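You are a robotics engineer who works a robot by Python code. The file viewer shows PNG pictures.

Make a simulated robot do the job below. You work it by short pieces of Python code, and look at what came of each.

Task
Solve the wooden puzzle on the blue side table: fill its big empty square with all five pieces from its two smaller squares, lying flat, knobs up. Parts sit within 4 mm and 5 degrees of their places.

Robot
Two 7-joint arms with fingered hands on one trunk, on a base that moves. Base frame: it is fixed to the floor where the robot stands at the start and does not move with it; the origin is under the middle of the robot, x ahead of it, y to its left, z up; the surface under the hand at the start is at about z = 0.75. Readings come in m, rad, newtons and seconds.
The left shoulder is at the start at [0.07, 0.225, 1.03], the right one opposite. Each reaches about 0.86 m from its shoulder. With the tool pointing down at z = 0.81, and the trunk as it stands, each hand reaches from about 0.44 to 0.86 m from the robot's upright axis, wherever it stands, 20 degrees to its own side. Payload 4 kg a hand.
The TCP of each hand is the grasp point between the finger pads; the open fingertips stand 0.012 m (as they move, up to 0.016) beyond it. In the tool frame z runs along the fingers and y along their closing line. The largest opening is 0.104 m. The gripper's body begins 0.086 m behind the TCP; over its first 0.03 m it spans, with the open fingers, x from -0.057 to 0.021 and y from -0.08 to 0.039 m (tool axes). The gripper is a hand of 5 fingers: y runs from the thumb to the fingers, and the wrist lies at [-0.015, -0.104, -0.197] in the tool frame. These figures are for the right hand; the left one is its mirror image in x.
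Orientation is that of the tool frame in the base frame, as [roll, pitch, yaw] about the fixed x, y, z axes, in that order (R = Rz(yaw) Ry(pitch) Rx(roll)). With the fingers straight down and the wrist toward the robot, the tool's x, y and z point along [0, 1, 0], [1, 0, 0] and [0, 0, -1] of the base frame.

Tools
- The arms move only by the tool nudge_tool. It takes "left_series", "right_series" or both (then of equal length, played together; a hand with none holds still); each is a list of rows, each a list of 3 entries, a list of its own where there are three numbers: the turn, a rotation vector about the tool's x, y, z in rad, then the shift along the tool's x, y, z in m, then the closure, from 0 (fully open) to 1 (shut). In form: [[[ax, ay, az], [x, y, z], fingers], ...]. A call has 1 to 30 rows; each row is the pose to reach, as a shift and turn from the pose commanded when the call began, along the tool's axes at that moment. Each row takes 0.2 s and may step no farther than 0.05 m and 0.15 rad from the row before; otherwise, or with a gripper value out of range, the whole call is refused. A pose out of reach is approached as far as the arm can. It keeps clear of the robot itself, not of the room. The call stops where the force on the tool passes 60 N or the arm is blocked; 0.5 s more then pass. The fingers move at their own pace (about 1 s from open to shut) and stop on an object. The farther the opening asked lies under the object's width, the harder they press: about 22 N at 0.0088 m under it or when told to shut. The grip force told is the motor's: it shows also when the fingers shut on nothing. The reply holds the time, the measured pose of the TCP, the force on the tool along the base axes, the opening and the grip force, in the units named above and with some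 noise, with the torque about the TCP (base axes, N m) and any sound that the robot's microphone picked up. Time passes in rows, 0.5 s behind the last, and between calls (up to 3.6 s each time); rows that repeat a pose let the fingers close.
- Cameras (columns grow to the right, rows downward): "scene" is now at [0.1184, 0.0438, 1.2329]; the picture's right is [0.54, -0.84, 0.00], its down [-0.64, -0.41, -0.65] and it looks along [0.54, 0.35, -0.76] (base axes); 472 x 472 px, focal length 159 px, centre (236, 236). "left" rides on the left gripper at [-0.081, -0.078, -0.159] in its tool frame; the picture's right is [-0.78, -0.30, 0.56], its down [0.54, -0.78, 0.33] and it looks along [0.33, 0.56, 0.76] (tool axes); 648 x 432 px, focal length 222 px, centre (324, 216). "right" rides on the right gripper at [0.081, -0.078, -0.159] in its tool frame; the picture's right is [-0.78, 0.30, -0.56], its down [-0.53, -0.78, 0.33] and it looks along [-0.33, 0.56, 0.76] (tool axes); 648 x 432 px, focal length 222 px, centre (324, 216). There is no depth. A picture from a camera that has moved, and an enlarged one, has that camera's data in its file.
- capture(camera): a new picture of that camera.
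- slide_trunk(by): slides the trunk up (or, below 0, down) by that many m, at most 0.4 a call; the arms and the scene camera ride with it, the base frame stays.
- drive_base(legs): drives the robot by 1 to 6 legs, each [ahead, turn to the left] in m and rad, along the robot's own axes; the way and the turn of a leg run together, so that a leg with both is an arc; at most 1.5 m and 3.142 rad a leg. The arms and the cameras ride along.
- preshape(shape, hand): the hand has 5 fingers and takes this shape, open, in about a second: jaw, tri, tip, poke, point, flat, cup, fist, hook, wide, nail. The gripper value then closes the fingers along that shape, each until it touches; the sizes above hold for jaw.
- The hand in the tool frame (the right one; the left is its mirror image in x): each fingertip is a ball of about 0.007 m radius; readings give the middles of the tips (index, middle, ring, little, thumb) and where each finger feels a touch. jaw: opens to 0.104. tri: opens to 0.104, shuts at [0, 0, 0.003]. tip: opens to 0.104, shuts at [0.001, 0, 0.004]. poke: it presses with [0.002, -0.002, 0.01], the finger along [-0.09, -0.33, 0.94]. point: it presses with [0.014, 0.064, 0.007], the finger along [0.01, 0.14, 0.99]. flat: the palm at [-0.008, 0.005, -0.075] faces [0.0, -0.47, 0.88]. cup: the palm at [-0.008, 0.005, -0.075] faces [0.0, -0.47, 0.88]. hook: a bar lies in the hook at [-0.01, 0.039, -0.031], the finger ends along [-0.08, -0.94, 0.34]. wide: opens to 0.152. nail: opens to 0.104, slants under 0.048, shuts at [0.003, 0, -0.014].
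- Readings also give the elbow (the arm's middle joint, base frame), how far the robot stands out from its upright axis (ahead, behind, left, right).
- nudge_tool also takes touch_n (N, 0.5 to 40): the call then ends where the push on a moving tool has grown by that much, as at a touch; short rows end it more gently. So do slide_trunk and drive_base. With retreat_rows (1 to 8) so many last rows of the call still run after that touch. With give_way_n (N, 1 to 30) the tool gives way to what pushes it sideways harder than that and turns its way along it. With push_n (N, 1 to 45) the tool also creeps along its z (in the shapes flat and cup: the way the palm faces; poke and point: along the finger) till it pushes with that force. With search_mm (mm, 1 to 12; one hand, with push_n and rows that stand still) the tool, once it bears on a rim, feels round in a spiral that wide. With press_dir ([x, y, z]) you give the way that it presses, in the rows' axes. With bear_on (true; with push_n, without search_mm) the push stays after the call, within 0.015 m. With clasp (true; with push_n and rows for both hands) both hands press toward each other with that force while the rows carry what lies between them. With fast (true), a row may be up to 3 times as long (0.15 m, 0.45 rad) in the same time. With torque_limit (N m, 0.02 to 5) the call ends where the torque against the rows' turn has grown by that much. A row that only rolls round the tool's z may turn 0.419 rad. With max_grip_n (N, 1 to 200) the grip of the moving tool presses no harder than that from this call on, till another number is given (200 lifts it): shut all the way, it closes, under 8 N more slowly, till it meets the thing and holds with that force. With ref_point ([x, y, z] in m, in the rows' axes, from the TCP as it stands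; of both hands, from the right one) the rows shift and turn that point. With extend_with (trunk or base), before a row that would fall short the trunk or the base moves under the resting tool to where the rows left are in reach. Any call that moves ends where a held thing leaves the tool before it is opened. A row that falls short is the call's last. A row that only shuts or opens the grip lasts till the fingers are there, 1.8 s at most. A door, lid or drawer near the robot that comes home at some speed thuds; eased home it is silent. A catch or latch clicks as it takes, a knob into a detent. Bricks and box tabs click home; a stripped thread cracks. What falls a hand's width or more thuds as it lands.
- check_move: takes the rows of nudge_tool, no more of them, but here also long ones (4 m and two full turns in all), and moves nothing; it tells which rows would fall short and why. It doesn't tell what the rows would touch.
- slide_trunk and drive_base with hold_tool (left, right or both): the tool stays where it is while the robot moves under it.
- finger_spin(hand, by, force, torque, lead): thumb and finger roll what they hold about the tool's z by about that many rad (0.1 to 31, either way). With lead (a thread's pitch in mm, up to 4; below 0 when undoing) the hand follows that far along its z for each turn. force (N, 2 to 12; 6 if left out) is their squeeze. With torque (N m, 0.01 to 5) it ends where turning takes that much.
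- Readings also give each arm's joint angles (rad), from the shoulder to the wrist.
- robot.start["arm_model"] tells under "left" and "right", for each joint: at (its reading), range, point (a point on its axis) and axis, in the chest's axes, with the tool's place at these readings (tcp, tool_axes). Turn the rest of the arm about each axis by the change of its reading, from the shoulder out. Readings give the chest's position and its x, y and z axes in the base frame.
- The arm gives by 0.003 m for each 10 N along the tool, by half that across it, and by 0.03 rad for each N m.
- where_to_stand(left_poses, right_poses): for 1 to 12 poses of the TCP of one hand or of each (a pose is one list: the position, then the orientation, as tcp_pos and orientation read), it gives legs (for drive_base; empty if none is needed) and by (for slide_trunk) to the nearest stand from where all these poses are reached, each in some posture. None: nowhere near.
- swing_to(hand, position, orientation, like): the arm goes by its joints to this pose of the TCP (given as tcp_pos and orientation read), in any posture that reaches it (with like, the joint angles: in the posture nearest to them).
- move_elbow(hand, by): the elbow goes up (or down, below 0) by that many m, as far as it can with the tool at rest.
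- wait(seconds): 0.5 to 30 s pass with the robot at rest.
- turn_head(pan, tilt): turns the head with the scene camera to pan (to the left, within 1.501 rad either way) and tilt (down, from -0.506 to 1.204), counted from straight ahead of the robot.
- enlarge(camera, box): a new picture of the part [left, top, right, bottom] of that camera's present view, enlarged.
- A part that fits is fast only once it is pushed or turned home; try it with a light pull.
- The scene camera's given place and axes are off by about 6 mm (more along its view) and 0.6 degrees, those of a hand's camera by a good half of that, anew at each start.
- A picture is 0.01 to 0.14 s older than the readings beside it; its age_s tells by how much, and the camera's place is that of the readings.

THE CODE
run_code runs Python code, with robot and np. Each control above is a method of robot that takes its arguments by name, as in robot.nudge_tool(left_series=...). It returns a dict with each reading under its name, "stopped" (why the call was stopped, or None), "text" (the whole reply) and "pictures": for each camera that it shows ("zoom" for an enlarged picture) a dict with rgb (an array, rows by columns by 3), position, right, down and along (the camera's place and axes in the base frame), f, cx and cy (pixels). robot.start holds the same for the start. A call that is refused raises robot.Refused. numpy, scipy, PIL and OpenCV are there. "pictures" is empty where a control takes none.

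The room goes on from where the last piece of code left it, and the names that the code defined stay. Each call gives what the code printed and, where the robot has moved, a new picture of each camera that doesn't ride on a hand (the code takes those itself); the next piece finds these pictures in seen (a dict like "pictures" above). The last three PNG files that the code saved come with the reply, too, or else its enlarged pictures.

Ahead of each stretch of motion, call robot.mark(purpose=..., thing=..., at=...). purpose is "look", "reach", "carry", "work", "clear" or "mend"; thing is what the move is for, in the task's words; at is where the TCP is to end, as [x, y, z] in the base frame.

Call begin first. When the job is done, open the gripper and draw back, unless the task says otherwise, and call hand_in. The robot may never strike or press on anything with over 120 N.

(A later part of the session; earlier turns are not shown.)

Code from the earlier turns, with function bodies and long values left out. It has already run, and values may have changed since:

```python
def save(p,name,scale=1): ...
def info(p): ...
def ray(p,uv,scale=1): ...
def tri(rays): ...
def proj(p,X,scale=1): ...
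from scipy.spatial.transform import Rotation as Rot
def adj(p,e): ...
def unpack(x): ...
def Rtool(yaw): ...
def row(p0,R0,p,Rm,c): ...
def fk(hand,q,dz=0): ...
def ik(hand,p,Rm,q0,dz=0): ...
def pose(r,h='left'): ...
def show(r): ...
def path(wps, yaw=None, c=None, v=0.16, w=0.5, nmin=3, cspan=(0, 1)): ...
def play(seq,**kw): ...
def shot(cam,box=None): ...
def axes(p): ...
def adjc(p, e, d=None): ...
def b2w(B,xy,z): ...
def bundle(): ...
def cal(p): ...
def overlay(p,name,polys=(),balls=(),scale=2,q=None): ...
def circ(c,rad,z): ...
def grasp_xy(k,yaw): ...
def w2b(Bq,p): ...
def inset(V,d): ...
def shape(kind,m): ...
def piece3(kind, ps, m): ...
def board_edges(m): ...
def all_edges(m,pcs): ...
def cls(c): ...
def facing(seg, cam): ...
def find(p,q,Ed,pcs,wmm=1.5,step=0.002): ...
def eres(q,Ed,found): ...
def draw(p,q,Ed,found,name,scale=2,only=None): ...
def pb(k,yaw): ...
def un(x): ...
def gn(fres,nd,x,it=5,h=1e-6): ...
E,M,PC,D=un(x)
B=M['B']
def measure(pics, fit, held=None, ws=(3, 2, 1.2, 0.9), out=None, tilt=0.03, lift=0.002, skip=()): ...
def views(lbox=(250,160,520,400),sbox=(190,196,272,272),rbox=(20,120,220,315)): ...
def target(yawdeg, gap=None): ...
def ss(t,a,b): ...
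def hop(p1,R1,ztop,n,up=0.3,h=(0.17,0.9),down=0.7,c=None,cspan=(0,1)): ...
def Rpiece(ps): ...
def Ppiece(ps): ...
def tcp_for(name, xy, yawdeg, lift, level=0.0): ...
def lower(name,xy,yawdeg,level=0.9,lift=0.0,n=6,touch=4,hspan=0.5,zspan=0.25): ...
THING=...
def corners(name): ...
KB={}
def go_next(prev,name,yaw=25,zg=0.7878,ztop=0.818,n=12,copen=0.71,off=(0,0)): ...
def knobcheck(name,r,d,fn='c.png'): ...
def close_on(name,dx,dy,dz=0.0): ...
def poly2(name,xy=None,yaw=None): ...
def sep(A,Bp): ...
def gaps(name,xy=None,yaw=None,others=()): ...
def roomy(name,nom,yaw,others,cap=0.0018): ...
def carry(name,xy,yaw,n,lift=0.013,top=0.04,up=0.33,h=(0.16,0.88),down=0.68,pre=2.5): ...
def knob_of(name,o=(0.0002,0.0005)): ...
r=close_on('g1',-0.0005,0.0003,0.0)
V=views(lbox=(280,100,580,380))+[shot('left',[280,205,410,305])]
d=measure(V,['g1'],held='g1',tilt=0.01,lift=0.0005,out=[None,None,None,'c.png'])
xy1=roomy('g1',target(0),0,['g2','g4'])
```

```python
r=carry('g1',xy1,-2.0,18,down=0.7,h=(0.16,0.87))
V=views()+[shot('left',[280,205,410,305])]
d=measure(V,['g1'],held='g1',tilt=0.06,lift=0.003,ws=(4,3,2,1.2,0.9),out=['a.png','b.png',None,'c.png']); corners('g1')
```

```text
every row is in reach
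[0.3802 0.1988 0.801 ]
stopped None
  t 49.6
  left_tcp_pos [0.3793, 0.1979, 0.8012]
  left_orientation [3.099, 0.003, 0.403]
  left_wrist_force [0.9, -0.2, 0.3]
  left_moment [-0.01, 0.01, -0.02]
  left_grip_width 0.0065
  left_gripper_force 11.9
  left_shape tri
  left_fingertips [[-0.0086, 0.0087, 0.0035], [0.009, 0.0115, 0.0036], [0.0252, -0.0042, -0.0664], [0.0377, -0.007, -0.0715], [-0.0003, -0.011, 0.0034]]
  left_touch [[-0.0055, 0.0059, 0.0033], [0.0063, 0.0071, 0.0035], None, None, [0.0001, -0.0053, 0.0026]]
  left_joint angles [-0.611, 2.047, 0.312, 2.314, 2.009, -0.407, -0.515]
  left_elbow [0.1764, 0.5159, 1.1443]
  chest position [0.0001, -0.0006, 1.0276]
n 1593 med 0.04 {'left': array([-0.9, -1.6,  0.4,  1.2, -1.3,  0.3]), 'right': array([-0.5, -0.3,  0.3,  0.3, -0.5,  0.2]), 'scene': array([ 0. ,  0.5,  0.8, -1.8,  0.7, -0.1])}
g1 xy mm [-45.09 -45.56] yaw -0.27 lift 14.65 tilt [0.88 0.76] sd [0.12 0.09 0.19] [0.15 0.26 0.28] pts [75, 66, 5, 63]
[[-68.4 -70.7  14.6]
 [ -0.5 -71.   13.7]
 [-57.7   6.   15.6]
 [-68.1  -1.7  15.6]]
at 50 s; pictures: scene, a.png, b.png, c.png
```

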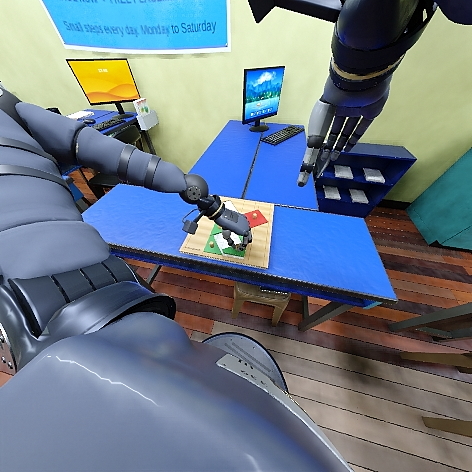

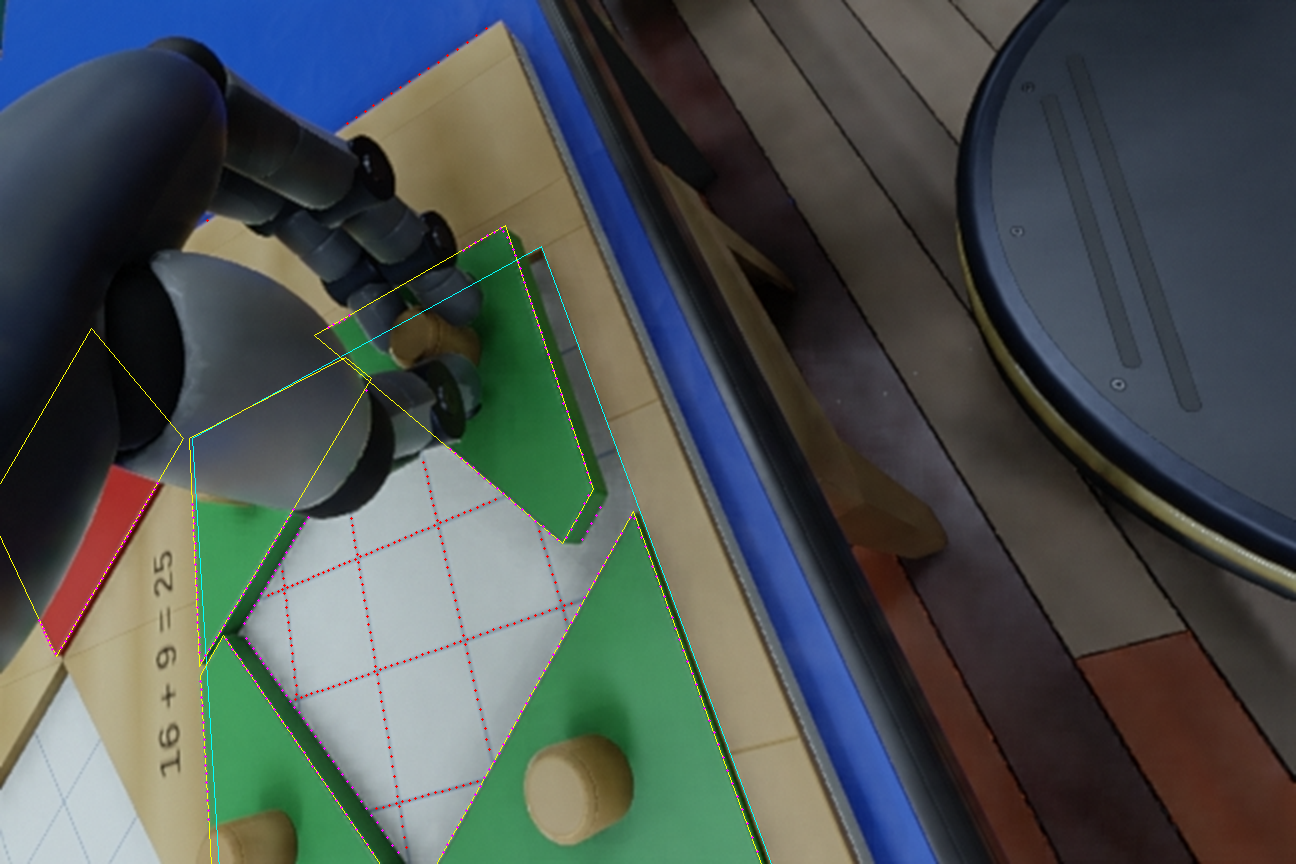

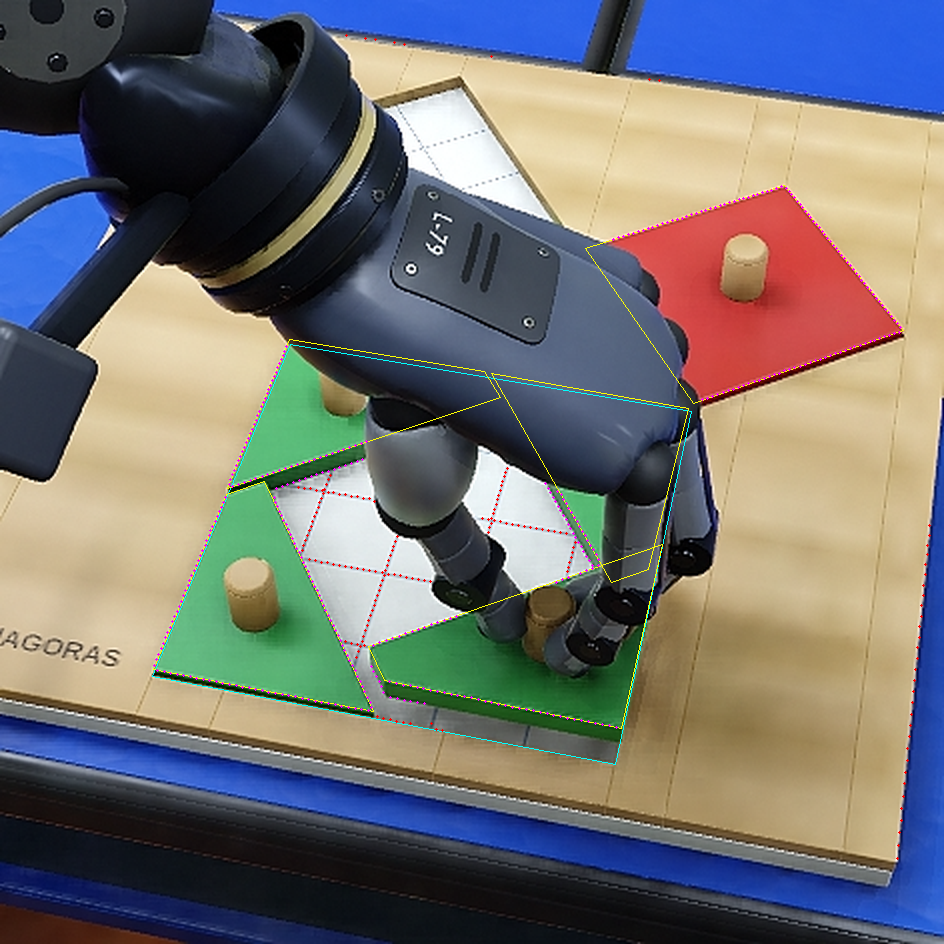

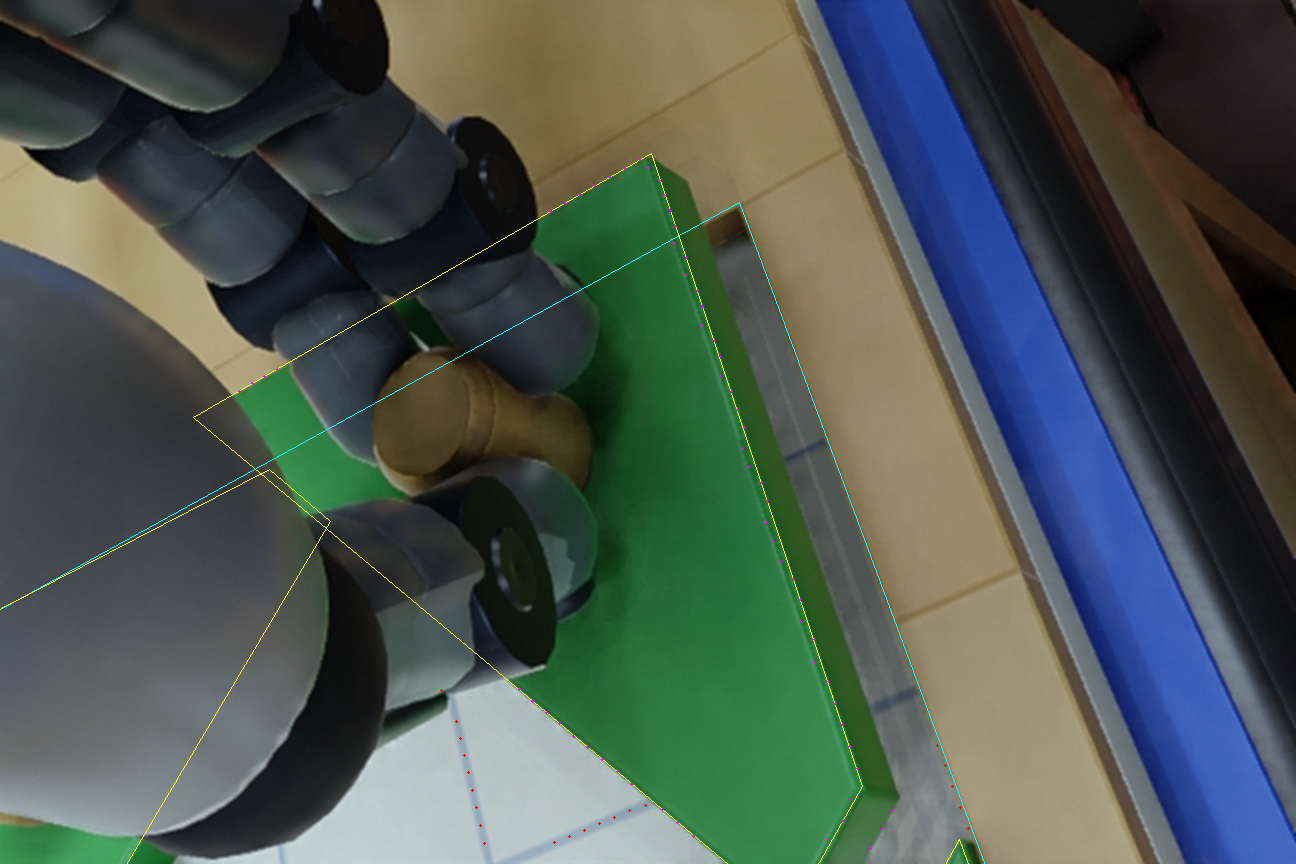

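```python
r=lower('g1',xy1,0,level=0.7,lift=0.0095,n=3,hspan=0.9,zspan=0.0)
V=views()+[shot('left',[280,205,410,305])]
d=measure(V,['g1'],held='g1',tilt=0.02,lift=0.001,out=[None,'b.png',None,'c.png']); corners('g1'); print(gaps('g1',others=['g2','g4'])*1000)
```

```text
[0.3786 0.2006 0.7958]
stopped None
  t 50.5
  left_tcp_pos [0.378, 0.1994, 0.7947]
  left_orientation [3.091, 0.003, 0.403]
  left_wrist_force [0.0, -1.0, 0.1]
  left_moment [0.0, 0.01, 0.01]
  left_grip_width 0.0065
  left_gripper_force 11.9
  left_shape tri
  left_fingertips [[-0.0086, 0.0087, 0.0035], [0.009, 0.0115, 0.0036], [0.0252, -0.0042, -0.0664], [0.0377, -0.007, -0.0715], [-0.0003, -0.011, 0.0034]]
  left_touch [[-0.0053, 0.0058, 0.0038], [0.0062, 0.0064, 0.0043], None, None, [0.0004, -0.0061, 0.0027]]
  left_joint angles [-0.618, 2.03, 0.298, 2.316, 1.993, -0.396, -0.527]
  left_elbow [0.1717, 0.516, 1.1416]
  chest position [-0.0, -0.0007, 1.0276]
n 1563 med 0.04 {'left': array([-0.6, -1.4,  0.4, -0.3, -0.9, -0.7]), 'right': array([-0.4, -0.3,  0.2,  0.4, -0.5,  0.2]), 'scene': array([ 0.1,  0.6,  0.9, -2.1,  0.8,  0.1])}
g1 xy mm [-46.13 -43.63] yaw -0.26 lift 9.44 tilt [0.19 0.77] sd [0.16 0.12 0.23] [0.16 0.29 0.31] pts [70, 54, 0, 60]
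[[-69.4 -68.8   9.7]
 [ -1.6 -69.1   8.8]
 [-58.8   7.8   9.8]
 [-69.1   0.1   9.9]]
[0.695  0.8633 1.7401 1.9086]
at 51 s; pictures: scene, b.png, c.png
```

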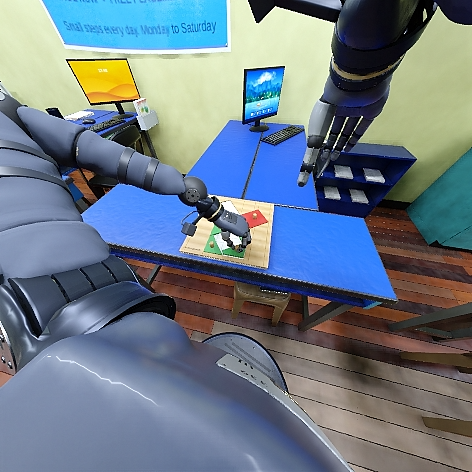

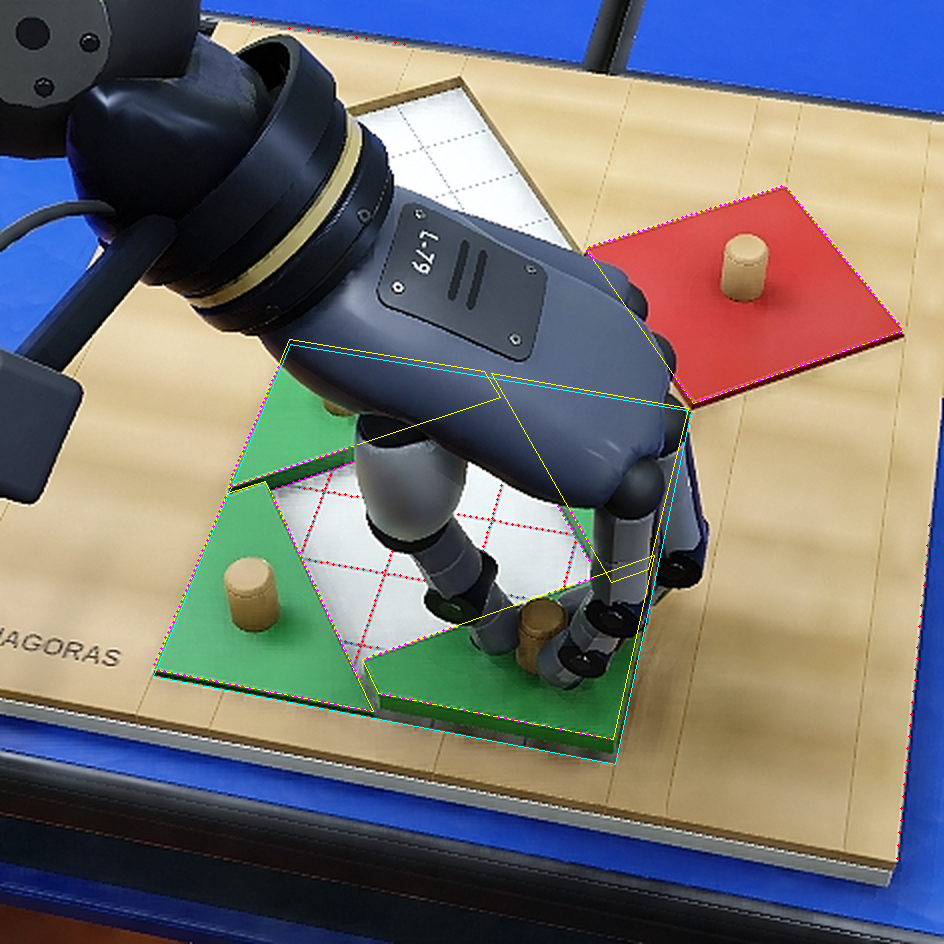

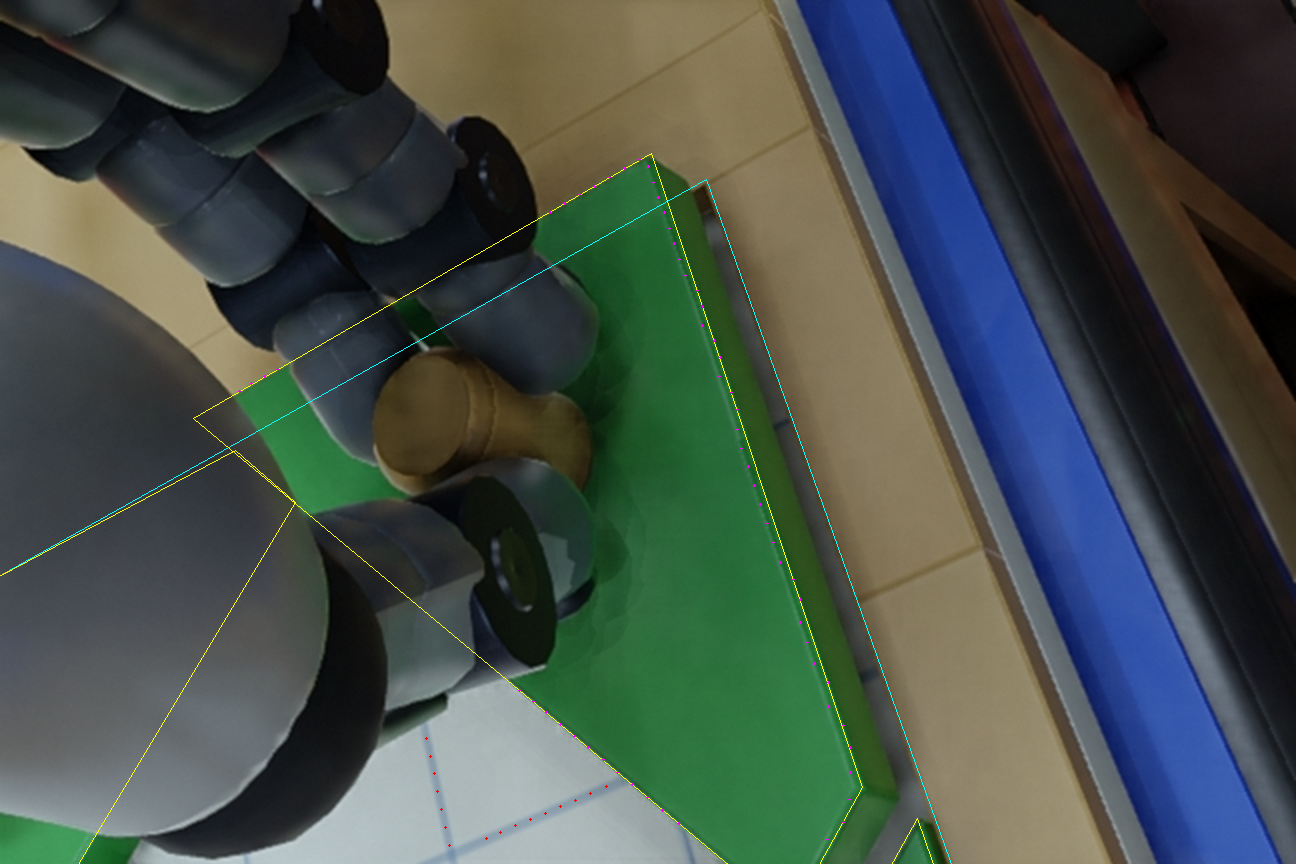

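```python
pa,Ra,g=tcp_for('g1',xy1+[0,0.0001],0,0.0065,0.0)
pb_,_,_=tcp_for('g1',xy1+[0,0.0001],0,0.0035,0.0)
pc_,_,_=tcp_for('g1',target(0,0.0008),0,0.0013,0.0)
pd_,_,g=tcp_for('g1',target(0,0.0006),0,0.0005,0.0)
robot.mark(purpose="carry",thing=THING['g1'],at=list(map(float,pd_)))
pa0=pa.copy(); pa0[2]+=0.002
r=play([(p,Ra,1.0) for p in (pa0,pa,pb_,pc_,pd_)],touch_n=3); show(r); PC['g1']=('g',g)
V=views()+[shot('left',[280,205,410,305])]
d=measure(V,['g1'],held='g1',tilt=0.02,lift=0.002,out=[None,'b.png',None,'c.png']); corners('g1'); print(gaps('g1',others=['g2','g4'])*1000)
```

```text
stopped None
  t 52.0
  left_tcp_pos [0.3796, 0.2, 0.7871]
  left_orientation [3.092, -0.007, 0.413]
  left_wrist_force [-0.3, 0.2, -0.7]
  left_moment [0.0, -0.02, -0.02]
  left_grip_width 0.0062
  left_gripper_force 11.7
  left_shape tri
  left_fingertips [[-0.0086, 0.0087, 0.0035], [0.009, 0.0115, 0.0036], [0.0252, -0.0042, -0.0664], [0.0377, -0.007, -0.0715], [-0.0003, -0.011, 0.0034]]
  left_touch [[-0.0045, 0.0058, 0.0039], [0.0063, 0.0075, 0.0039], None, None, [0.0004, -0.0066, 0.0033]]
  left_joint angles [-0.639, 2.058, 0.276, 2.32, 1.951, -0.34, -0.496]
  left_elbow [0.1778, 0.5134, 1.1424]
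  chest position [-0.0, -0.0006, 1.0282]
n 1586 med 0.03 {'left': array([-1. , -1.5, -0.3,  0.1, -0.7, -0.1]), 'right': array([-0.5, -0.2,  0.3,  0.3, -0.5,  0.2]), 'scene': array([ 0.1,  0.8,  0.9, -2.4,  0.7, -0.2])}
g1 xy mm [-45.91 -43.75] yaw -0.21 lift 0.26 tilt [0.12 0.17] sd [0.17 0.12 0.24] [0.14 0.28 0.3 ] pts [70, 58, 0, 60]
[[-69.1 -69.    0.3]
 [ -1.3 -69.2   0.1]
 [-58.5   7.7   0.4]
 [-68.9  -0.    0.4]]
[0.9399 0.7901 1.9567 1.7562]
at 52 s; pictures: scene, b.png, c.png
```

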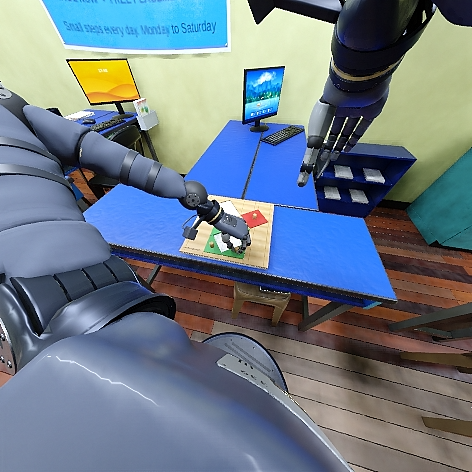

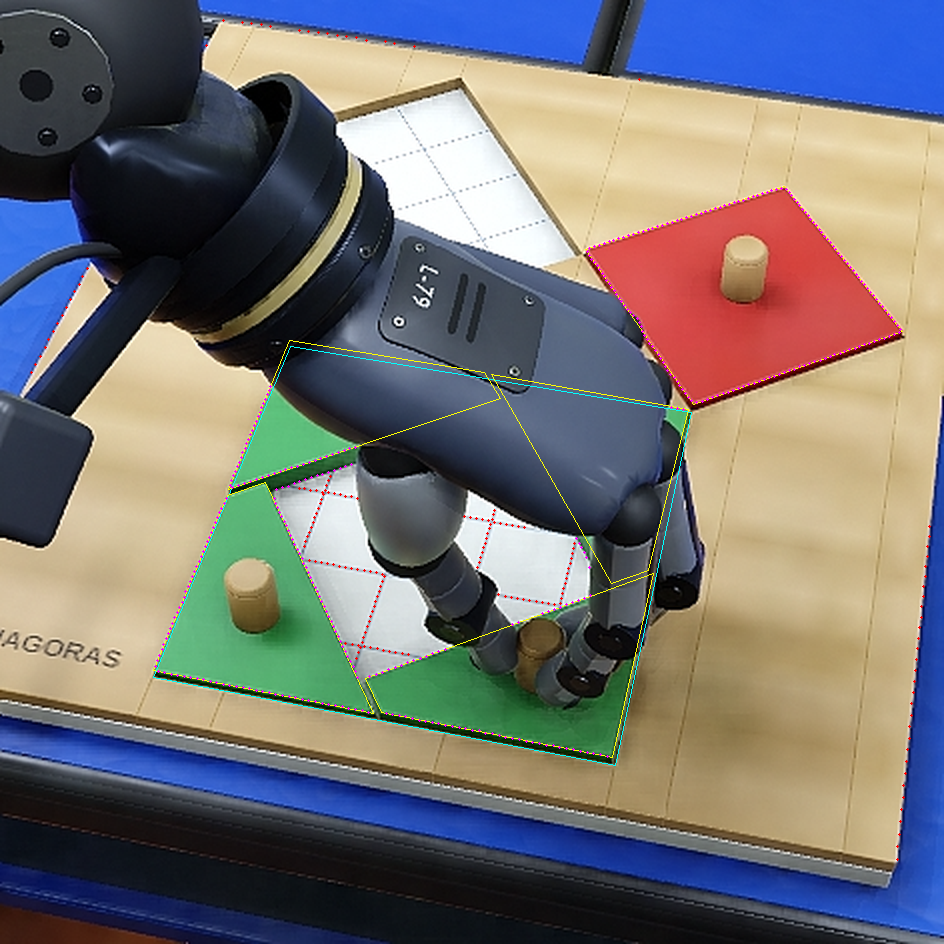

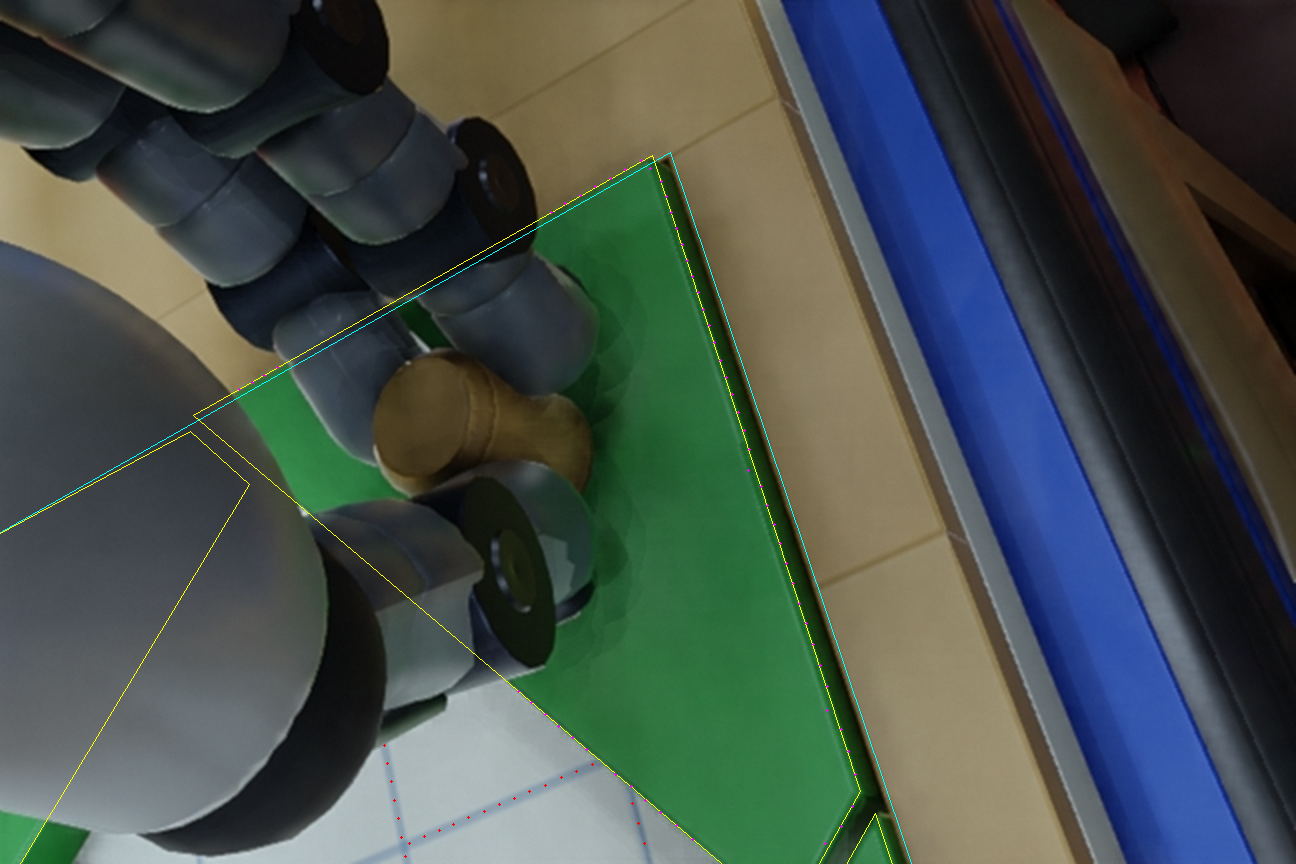

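```python
PC['g1'][1][3:]=0
KB['r']=knob_of('r',(0,0)); print(KB['r'])
r=go_next('g1','r',n=15,copen=0.72,zg=0.7878,off=(0.0006,-0.0014))
V=views(lbox=(280,170,580,420))
d=measure(V,['g4','g3','g2','g1','r'],out=['a.png','b.png'])
KB['r']=knob_of('r',(0,0))
knobcheck('r',r,d)
for yw in (35.5,36,36.5,36.87,37.3): xyr=roomy('r',np.zeros(2),yw,['g1','g2','g3','g4'],cap=0.004)
```

```text
[0.5571 0.2252 0.7907]
[0.5573 0.2247 0.7878]
stopped None
  t 57.0
  left_tcp_pos [0.5569, 0.225, 0.7889]
  left_orientation [3.141, -0.001, 0.441]
  left_wrist_force [0.1, -0.2, -0.5]
  left_moment [0.0, 0.01, 0.02]
  left_grip_width 0.0287
  left_gripper_force 0.1
  left_shape tri
  left_fingertips [[-0.0092, 0.0212, 0.0034], [0.0081, 0.0211, 0.0041], [0.0251, -0.0066, -0.0564], [0.0352, -0.0077, -0.0618], [-0.0003, -0.0217, 0.0034]]
  left_joint angles [-1.115, 2.286, 0.764, 1.627, 2.435, -0.627, -0.929]
  left_elbow [0.2788, 0.4653, 1.1145]
  chest position [-0.0001, -0.0007, 1.0275]
n 2136 med 0.25 {'left': array([-1.3, -0.7, -0. , -0.4, -0.4,  0.8]), 'right': array([ 0.3, -0.4,  0.2,  0.7,  0.9, -0.3]), 'scene': array([ 0.8,  0.4,  0.8, -1.1,  2.2, -0.7])}
g4 xy mm [ 43.73 -45.53] yaw 88.71 lift 0.0 tilt [0. 0.] sd [0.08 0.07 0.  ] [0.09 0.   0.  ] pts [65, 124, 74]
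g3 xy mm [46.96 44.79] yaw 179.96 lift 0.0 tilt [-0.  0.] sd [0.06 0.06 0.  ] [0.08 0.   0.  ] pts [48, 148, 155]
g2 xy mm [-43.84  46.74] yaw 269.77 lift 0.0 tilt [ 0. -0.] sd [0.09 0.07 0.  ] [0.09 0.   0.  ] pts [0, 107, 77]
g1 xy mm [-45.49 -43.58] yaw -1.13 lift 0.0 tilt [ 0. -0.] sd [0.09 0.12 0.  ] [0.11 0.   0.  ] pts [56, 70, 40]
r xy mm [128.85 -78.39] yaw 36.99 lift 0.0 tilt [0. 0.] sd [0.09 0.09 0.  ] [0.09 0.   0.  ] pts [108, 140, 18]
knob top in tool frame mm [ 1.1 -0.2 -1.8]
entry [0.4 0.6] gaps [12.0163 11.8163  0.9458  0.682   0.8807  0.7423]
entry [0.2 0.8] gaps [12.1343 11.5343  0.9003  0.757   1.2746  0.7878]
entry [0.2 1.2] gaps [12.0568 11.0568  0.7908  0.794   1.3917  0.7532]
entry [0.8 1.8] gaps [11.4022 10.4022  1.3738  0.618   0.7532  0.6292]
entry [0.8 1.8] gaps [11.3419 10.3419  1.0737  0.3171  0.4446  0.3274]
at 57 s; pictures: scene, a.png, b.png, c.png
```

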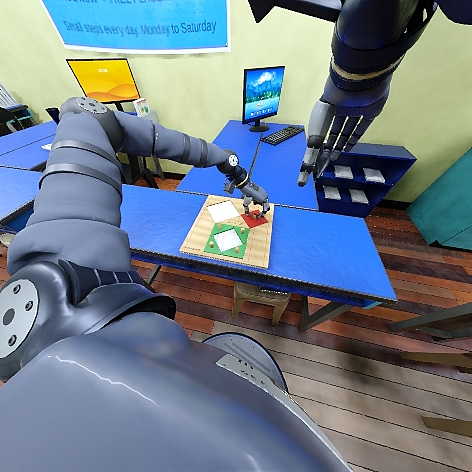

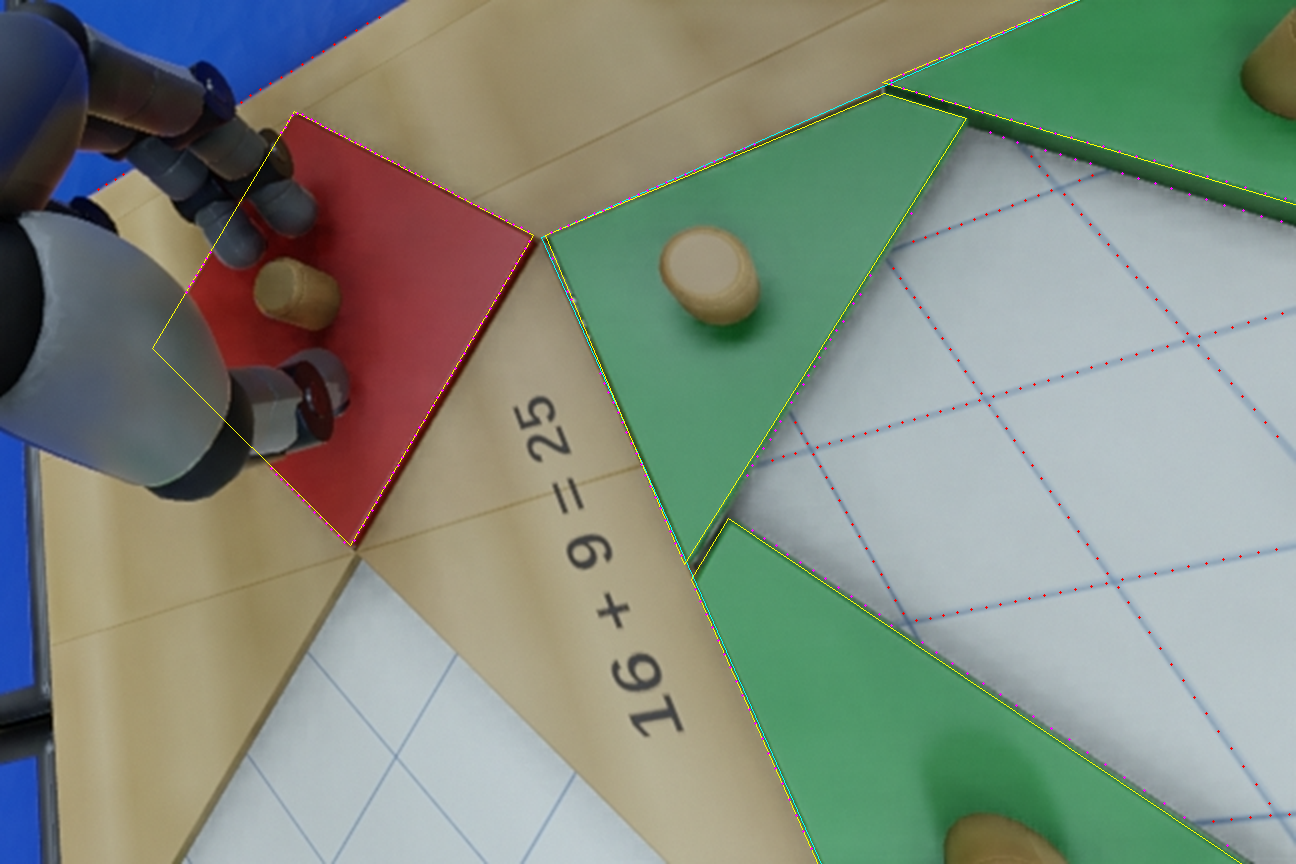

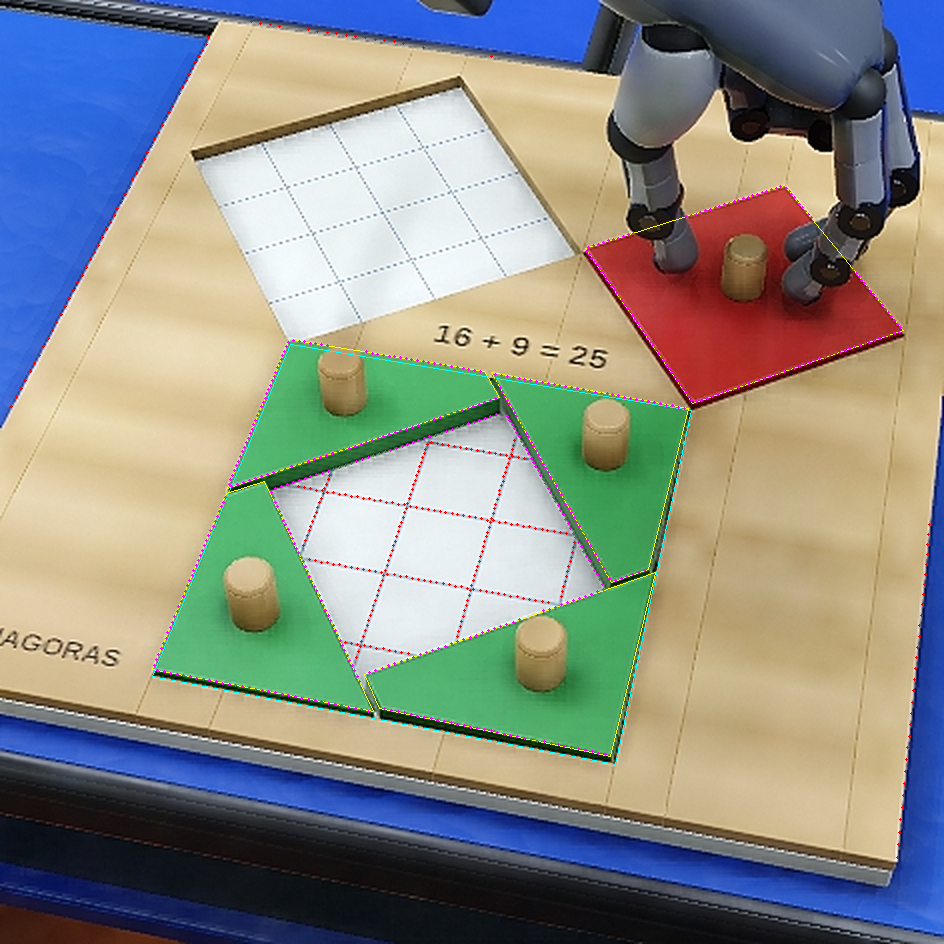

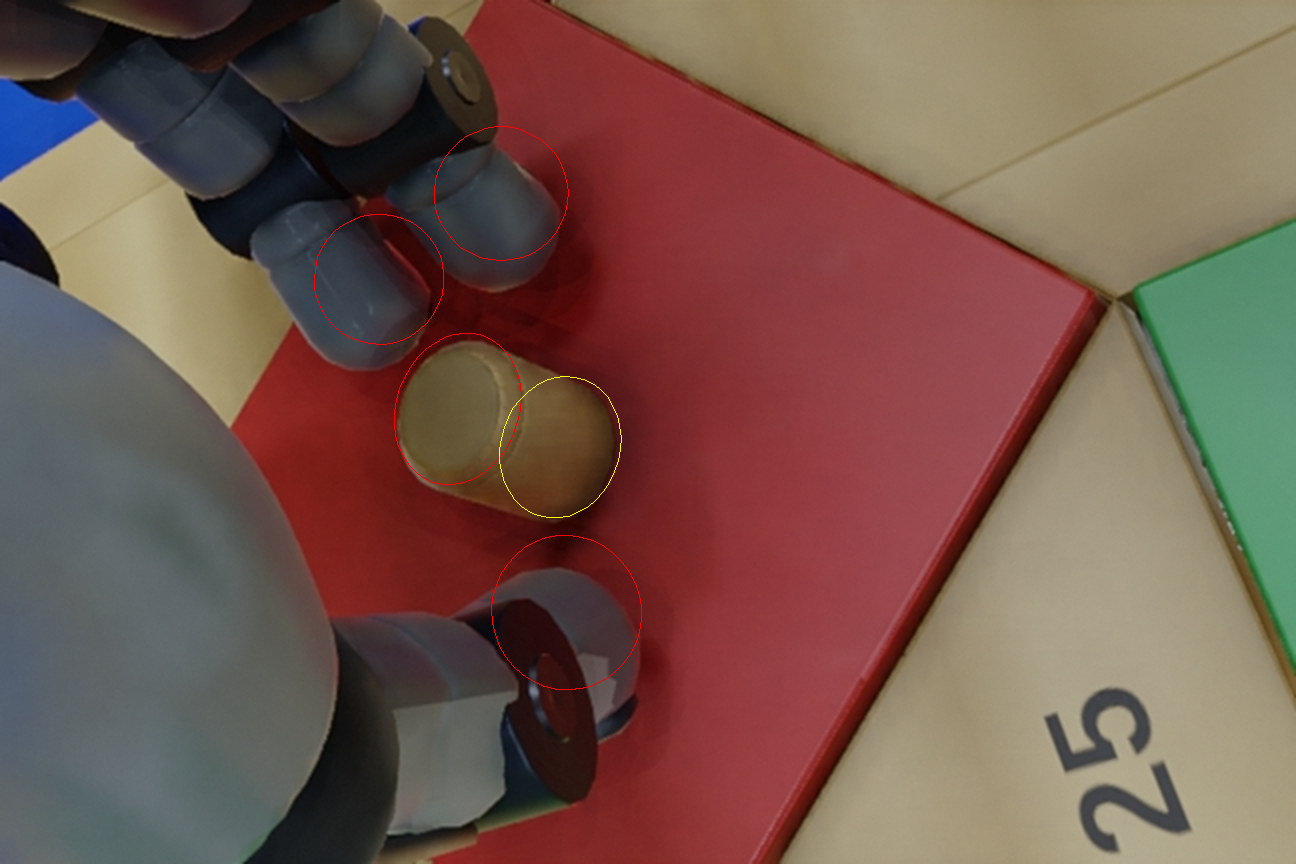

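```python
VH=[shot('left',[420,170,648,330]),shot('left',[420,280,648,432]),shot('scene',[196,212,262,268]),shot('right',[20,190,190,305])]
d=measure(VH,['g4','g3','g2','g1'],ws=(1.2,0.9,0.7),out=['a.png',None,'b.png','c.png'])
for yw in (35.5,36,36.3,36.6): xyr=roomy('r',np.zeros(2),yw,['g1','g2','g3','g4'],cap=0.004)
r=close_on('r',-0.0009,0.0007,0.0012)
```

```text
n 1919 med 0.28 {'left': array([-1.3, -1. , -0.3,  1.4,  0. ,  0.5]), 'right': array([ 0.3, -0.8, -0.7,  2. ,  0.7, -0.5]), 'scene': array([ 0.6, -0.1, -0.5,  0.7,  1. , -1. ])}
g4 xy mm [ 43.6 -45.6] yaw 88.69 lift 0.0 tilt [0. 0.] sd [0.07 0.06 0.  ] [0.07 0.   0.  ] pts [54, 29, 125, 70]
g3 xy mm [47.   44.79] yaw 179.93 lift 0.0 tilt [-0.  0.] sd [0.05 0.06 0.  ] [0.07 0.   0.  ] pts [3, 86, 148, 156]
g2 xy mm [-43.76  46.65] yaw 269.76 lift 0.0 tilt [ 0. -0.] sd [0.07 0.06 0.  ] [0.07 0.   0.  ] pts [0, 0, 108, 73]
g1 xy mm [-45.49 -43.44] yaw -1.08 lift 0.0 tilt [ 0. -0.] sd [0.08 0.1  0.  ] [0.09 0.   0.  ] pts [64, 0, 70, 40]
entry [0.6 0.6] gaps [11.8163 11.8163  1.0021  0.6879  0.7714  0.6157]
entry [0.6 1. ] gaps [11.7343 11.3343  1.3048  0.7218  0.8856  0.6721]
entry [0.2 1. ] gaps [12.0873 11.2873  0.7733  0.6977  1.4198  0.6926]
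entry [0.4 1.4] gaps [11.8418 10.8418  0.9634  0.7116  1.235   0.6861]
stopped None
  t 59.1
  left_tcp_pos [0.5572, 0.2239, 0.785]
  left_orientation [3.141, -0.001, 0.441]
  left_wrist_force [0.3, 0.5, -0.7]
  left_mean force [-0.49, 0.44, 0.55]
  left_moment [-0.01, -0.01, 0.0]
  left_grip_width 0.0093
  left_gripper_force 8.3
  left_shape tri
  left_fingertips [[-0.0092, 0.0096, 0.0039], [0.0095, 0.01, 0.0031], [0.0252, -0.0067, -0.061], [0.0362, -0.0069, -0.067], [0.0012, -0.0119, 0.0024]]
  left_touch [[-0.0048, 0.0059, 0.0036], [0.0055, 0.0062, 0.0047], None, None, [0.0002, -0.0061, 0.0019]]
  left_joint angles [-1.117, 2.288, 0.763, 1.63, 2.431, -0.62, -0.925]
  left_elbow [0.2833, 0.4649, 1.1096]
  chest position [-0.0001, -0.0005, 1.0275]
at 59 s; pictures: scene, a.png, b.png, c.png
```

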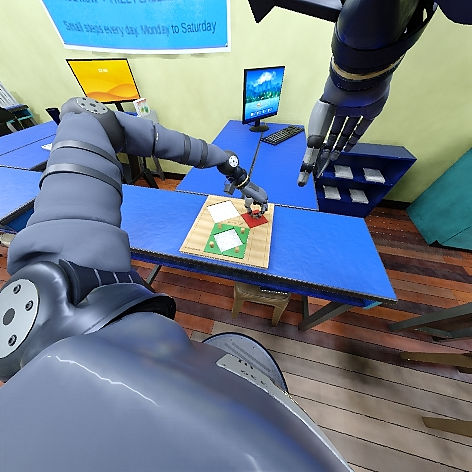

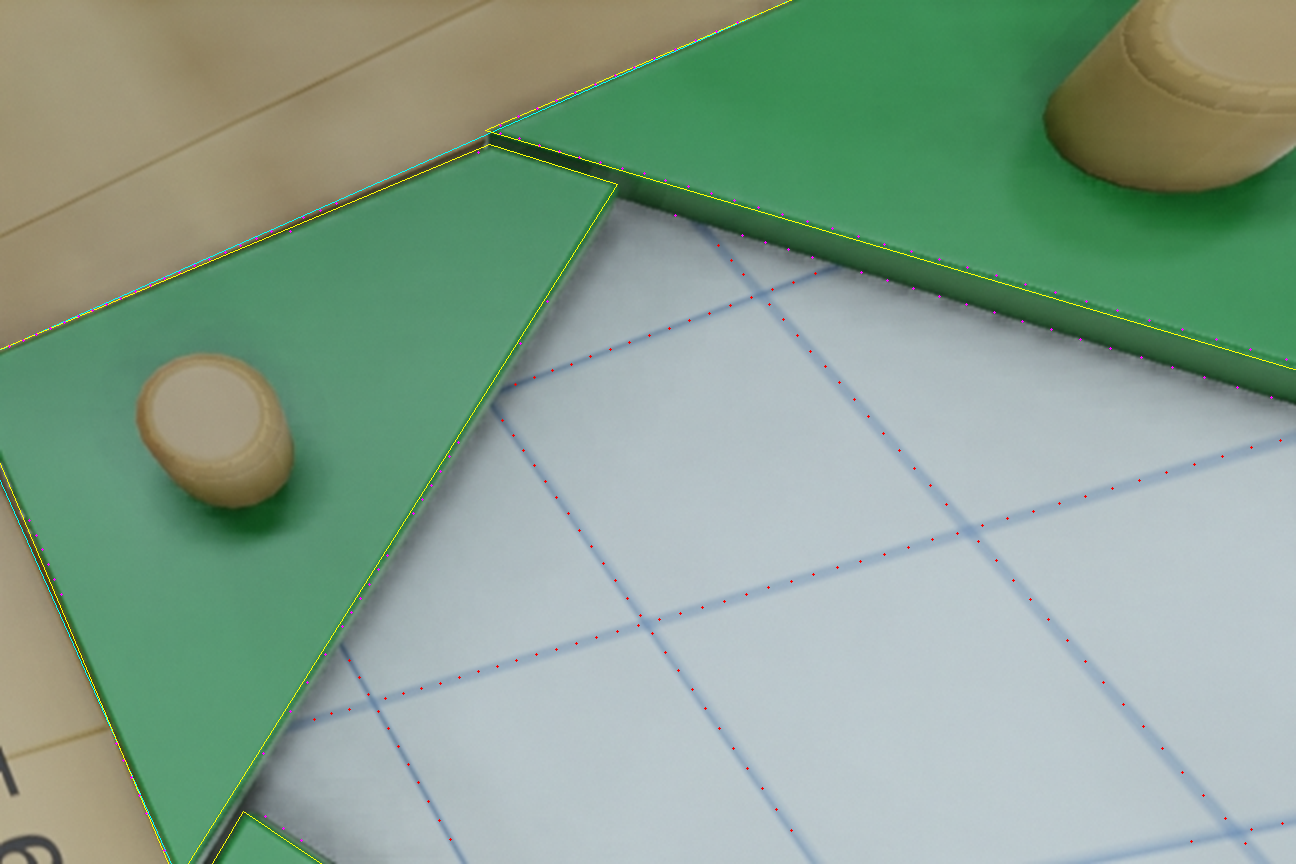

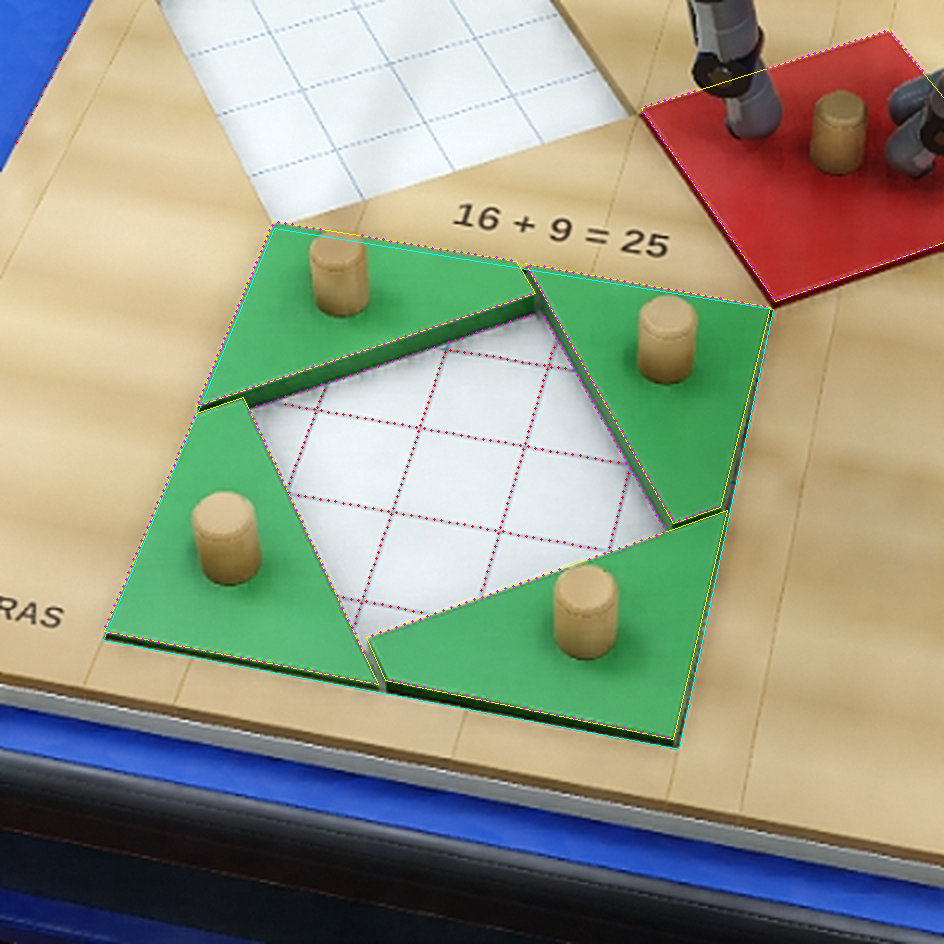

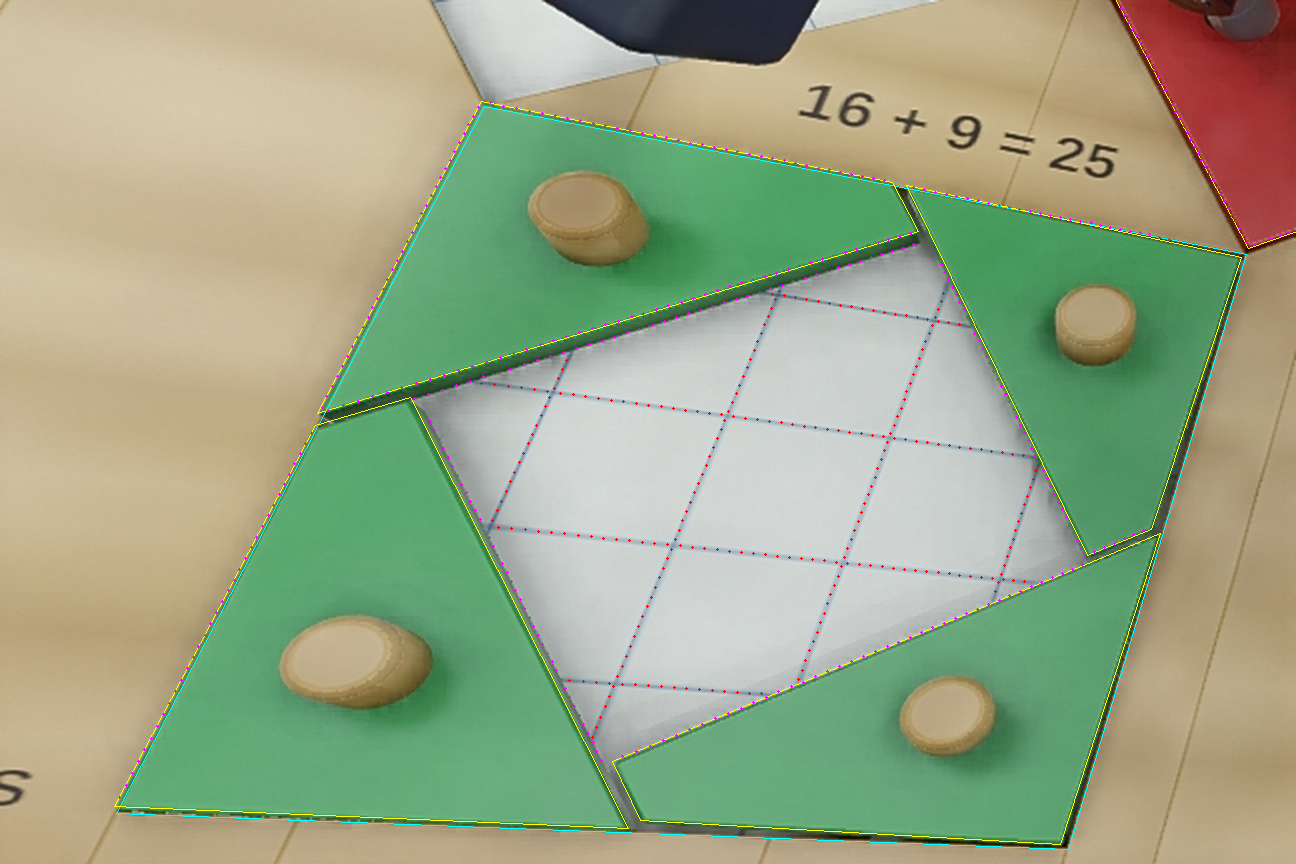

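```python
V=views(lbox=(280,170,580,420))+[shot('left',[280,205,410,305])]
d=measure(V,['r'],held='r',tilt=0.01,lift=0.0005)
xyr=np.array([0.0004,0.0012]); YR=36.3
r=carry('r',xyr,YR-1.0,17,lift=0.015,down=0.7,h=(0.18,0.8))
def rviews(): return [shot('left',[265,150,500,380]),shot('scene',[196,205,270,270]),shot('right',[20,170,200,310]),shot('left',[290,190,450,340])]
V=rviews()
d=measure(V,['r'],held='r',tilt=0.06,lift=0.003,ws=(4,3,2,1.2,0.9),out=['a.png','b.png','c.png']); corners('r')
```

```text
n 2281 med 0.26 {'left': array([-0.3, -0.5, -0.2, -0.4, -1.4,  0.5]), 'right': array([ 0.2, -0.6,  0.1,  1.2,  0.6, -0.2]), 'scene': array([ 0.6,  0.2,  0.5, -0.8,  1.5, -0.4])}
r xy mm [128.89 -78.6 ] yaw 36.99 lift 0.99 tilt [0.56 0.47] sd [0.09 0.08 0.14] [0.08 0.11 0.12] pts [114, 140, 21, 76]
every row is in reach
[0.4087 0.2564 0.8016]
stopped None
  t 62.8
  left_tcp_pos [0.4087, 0.2573, 0.8002]
  left_orientation [3.097, 0.011, 0.41]
  left_wrist_force [0.4, 0.7, -1.0]
  left_moment [0.02, -0.01, 0.02]
  left_grip_width 0.0087
  left_gripper_force 8.8
  left_shape tri
  left_fingertips [[-0.009, 0.0085, 0.0029], [0.0099, 0.0104, 0.0036], [0.0247, -0.0053, -0.0655], [0.0371, -0.0056, -0.0712], [-0.0001, -0.0115, 0.0012]]
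  left_touch [[-0.005, 0.0057, 0.0031], [0.0056, 0.0063, 0.004], None, None, [0.0009, -0.0064, 0.0026]]
  left_joint angles [-0.653, 1.834, 0.422, 2.145, 2.098, -0.675, -0.747]
  left_elbow [0.1427, 0.5434, 1.0896]
  chest position [-0.0004, 0.001, 1.0279]
n 815 med 0.41 {'left': array([-1. , -1.6,  0.7,  1.6, -2.3, -1.9]), 'right': array([ 0.5, -0.3, -1.2,  1.1,  1.4, -2.5]), 'scene': array([ 0.6, -0.1,  0.1,  0.3,  1.2, -1.1])}
r xy mm [0.03 0.54] yaw 35.33 lift 16.08 tilt [-0.55  2.16] sd [0.07 0.07 0.11] [0.08 0.11 0.13] pts [114, 90, 55, 114]
[[-10.1 -57.1  17. ]
 [ 57.3  -9.4  14. ]
 [  9.5  58.   15.2]
 [-57.8  10.3  18.2]]
at 63 s; pictures: scene, a.png, b.png, c.png
```

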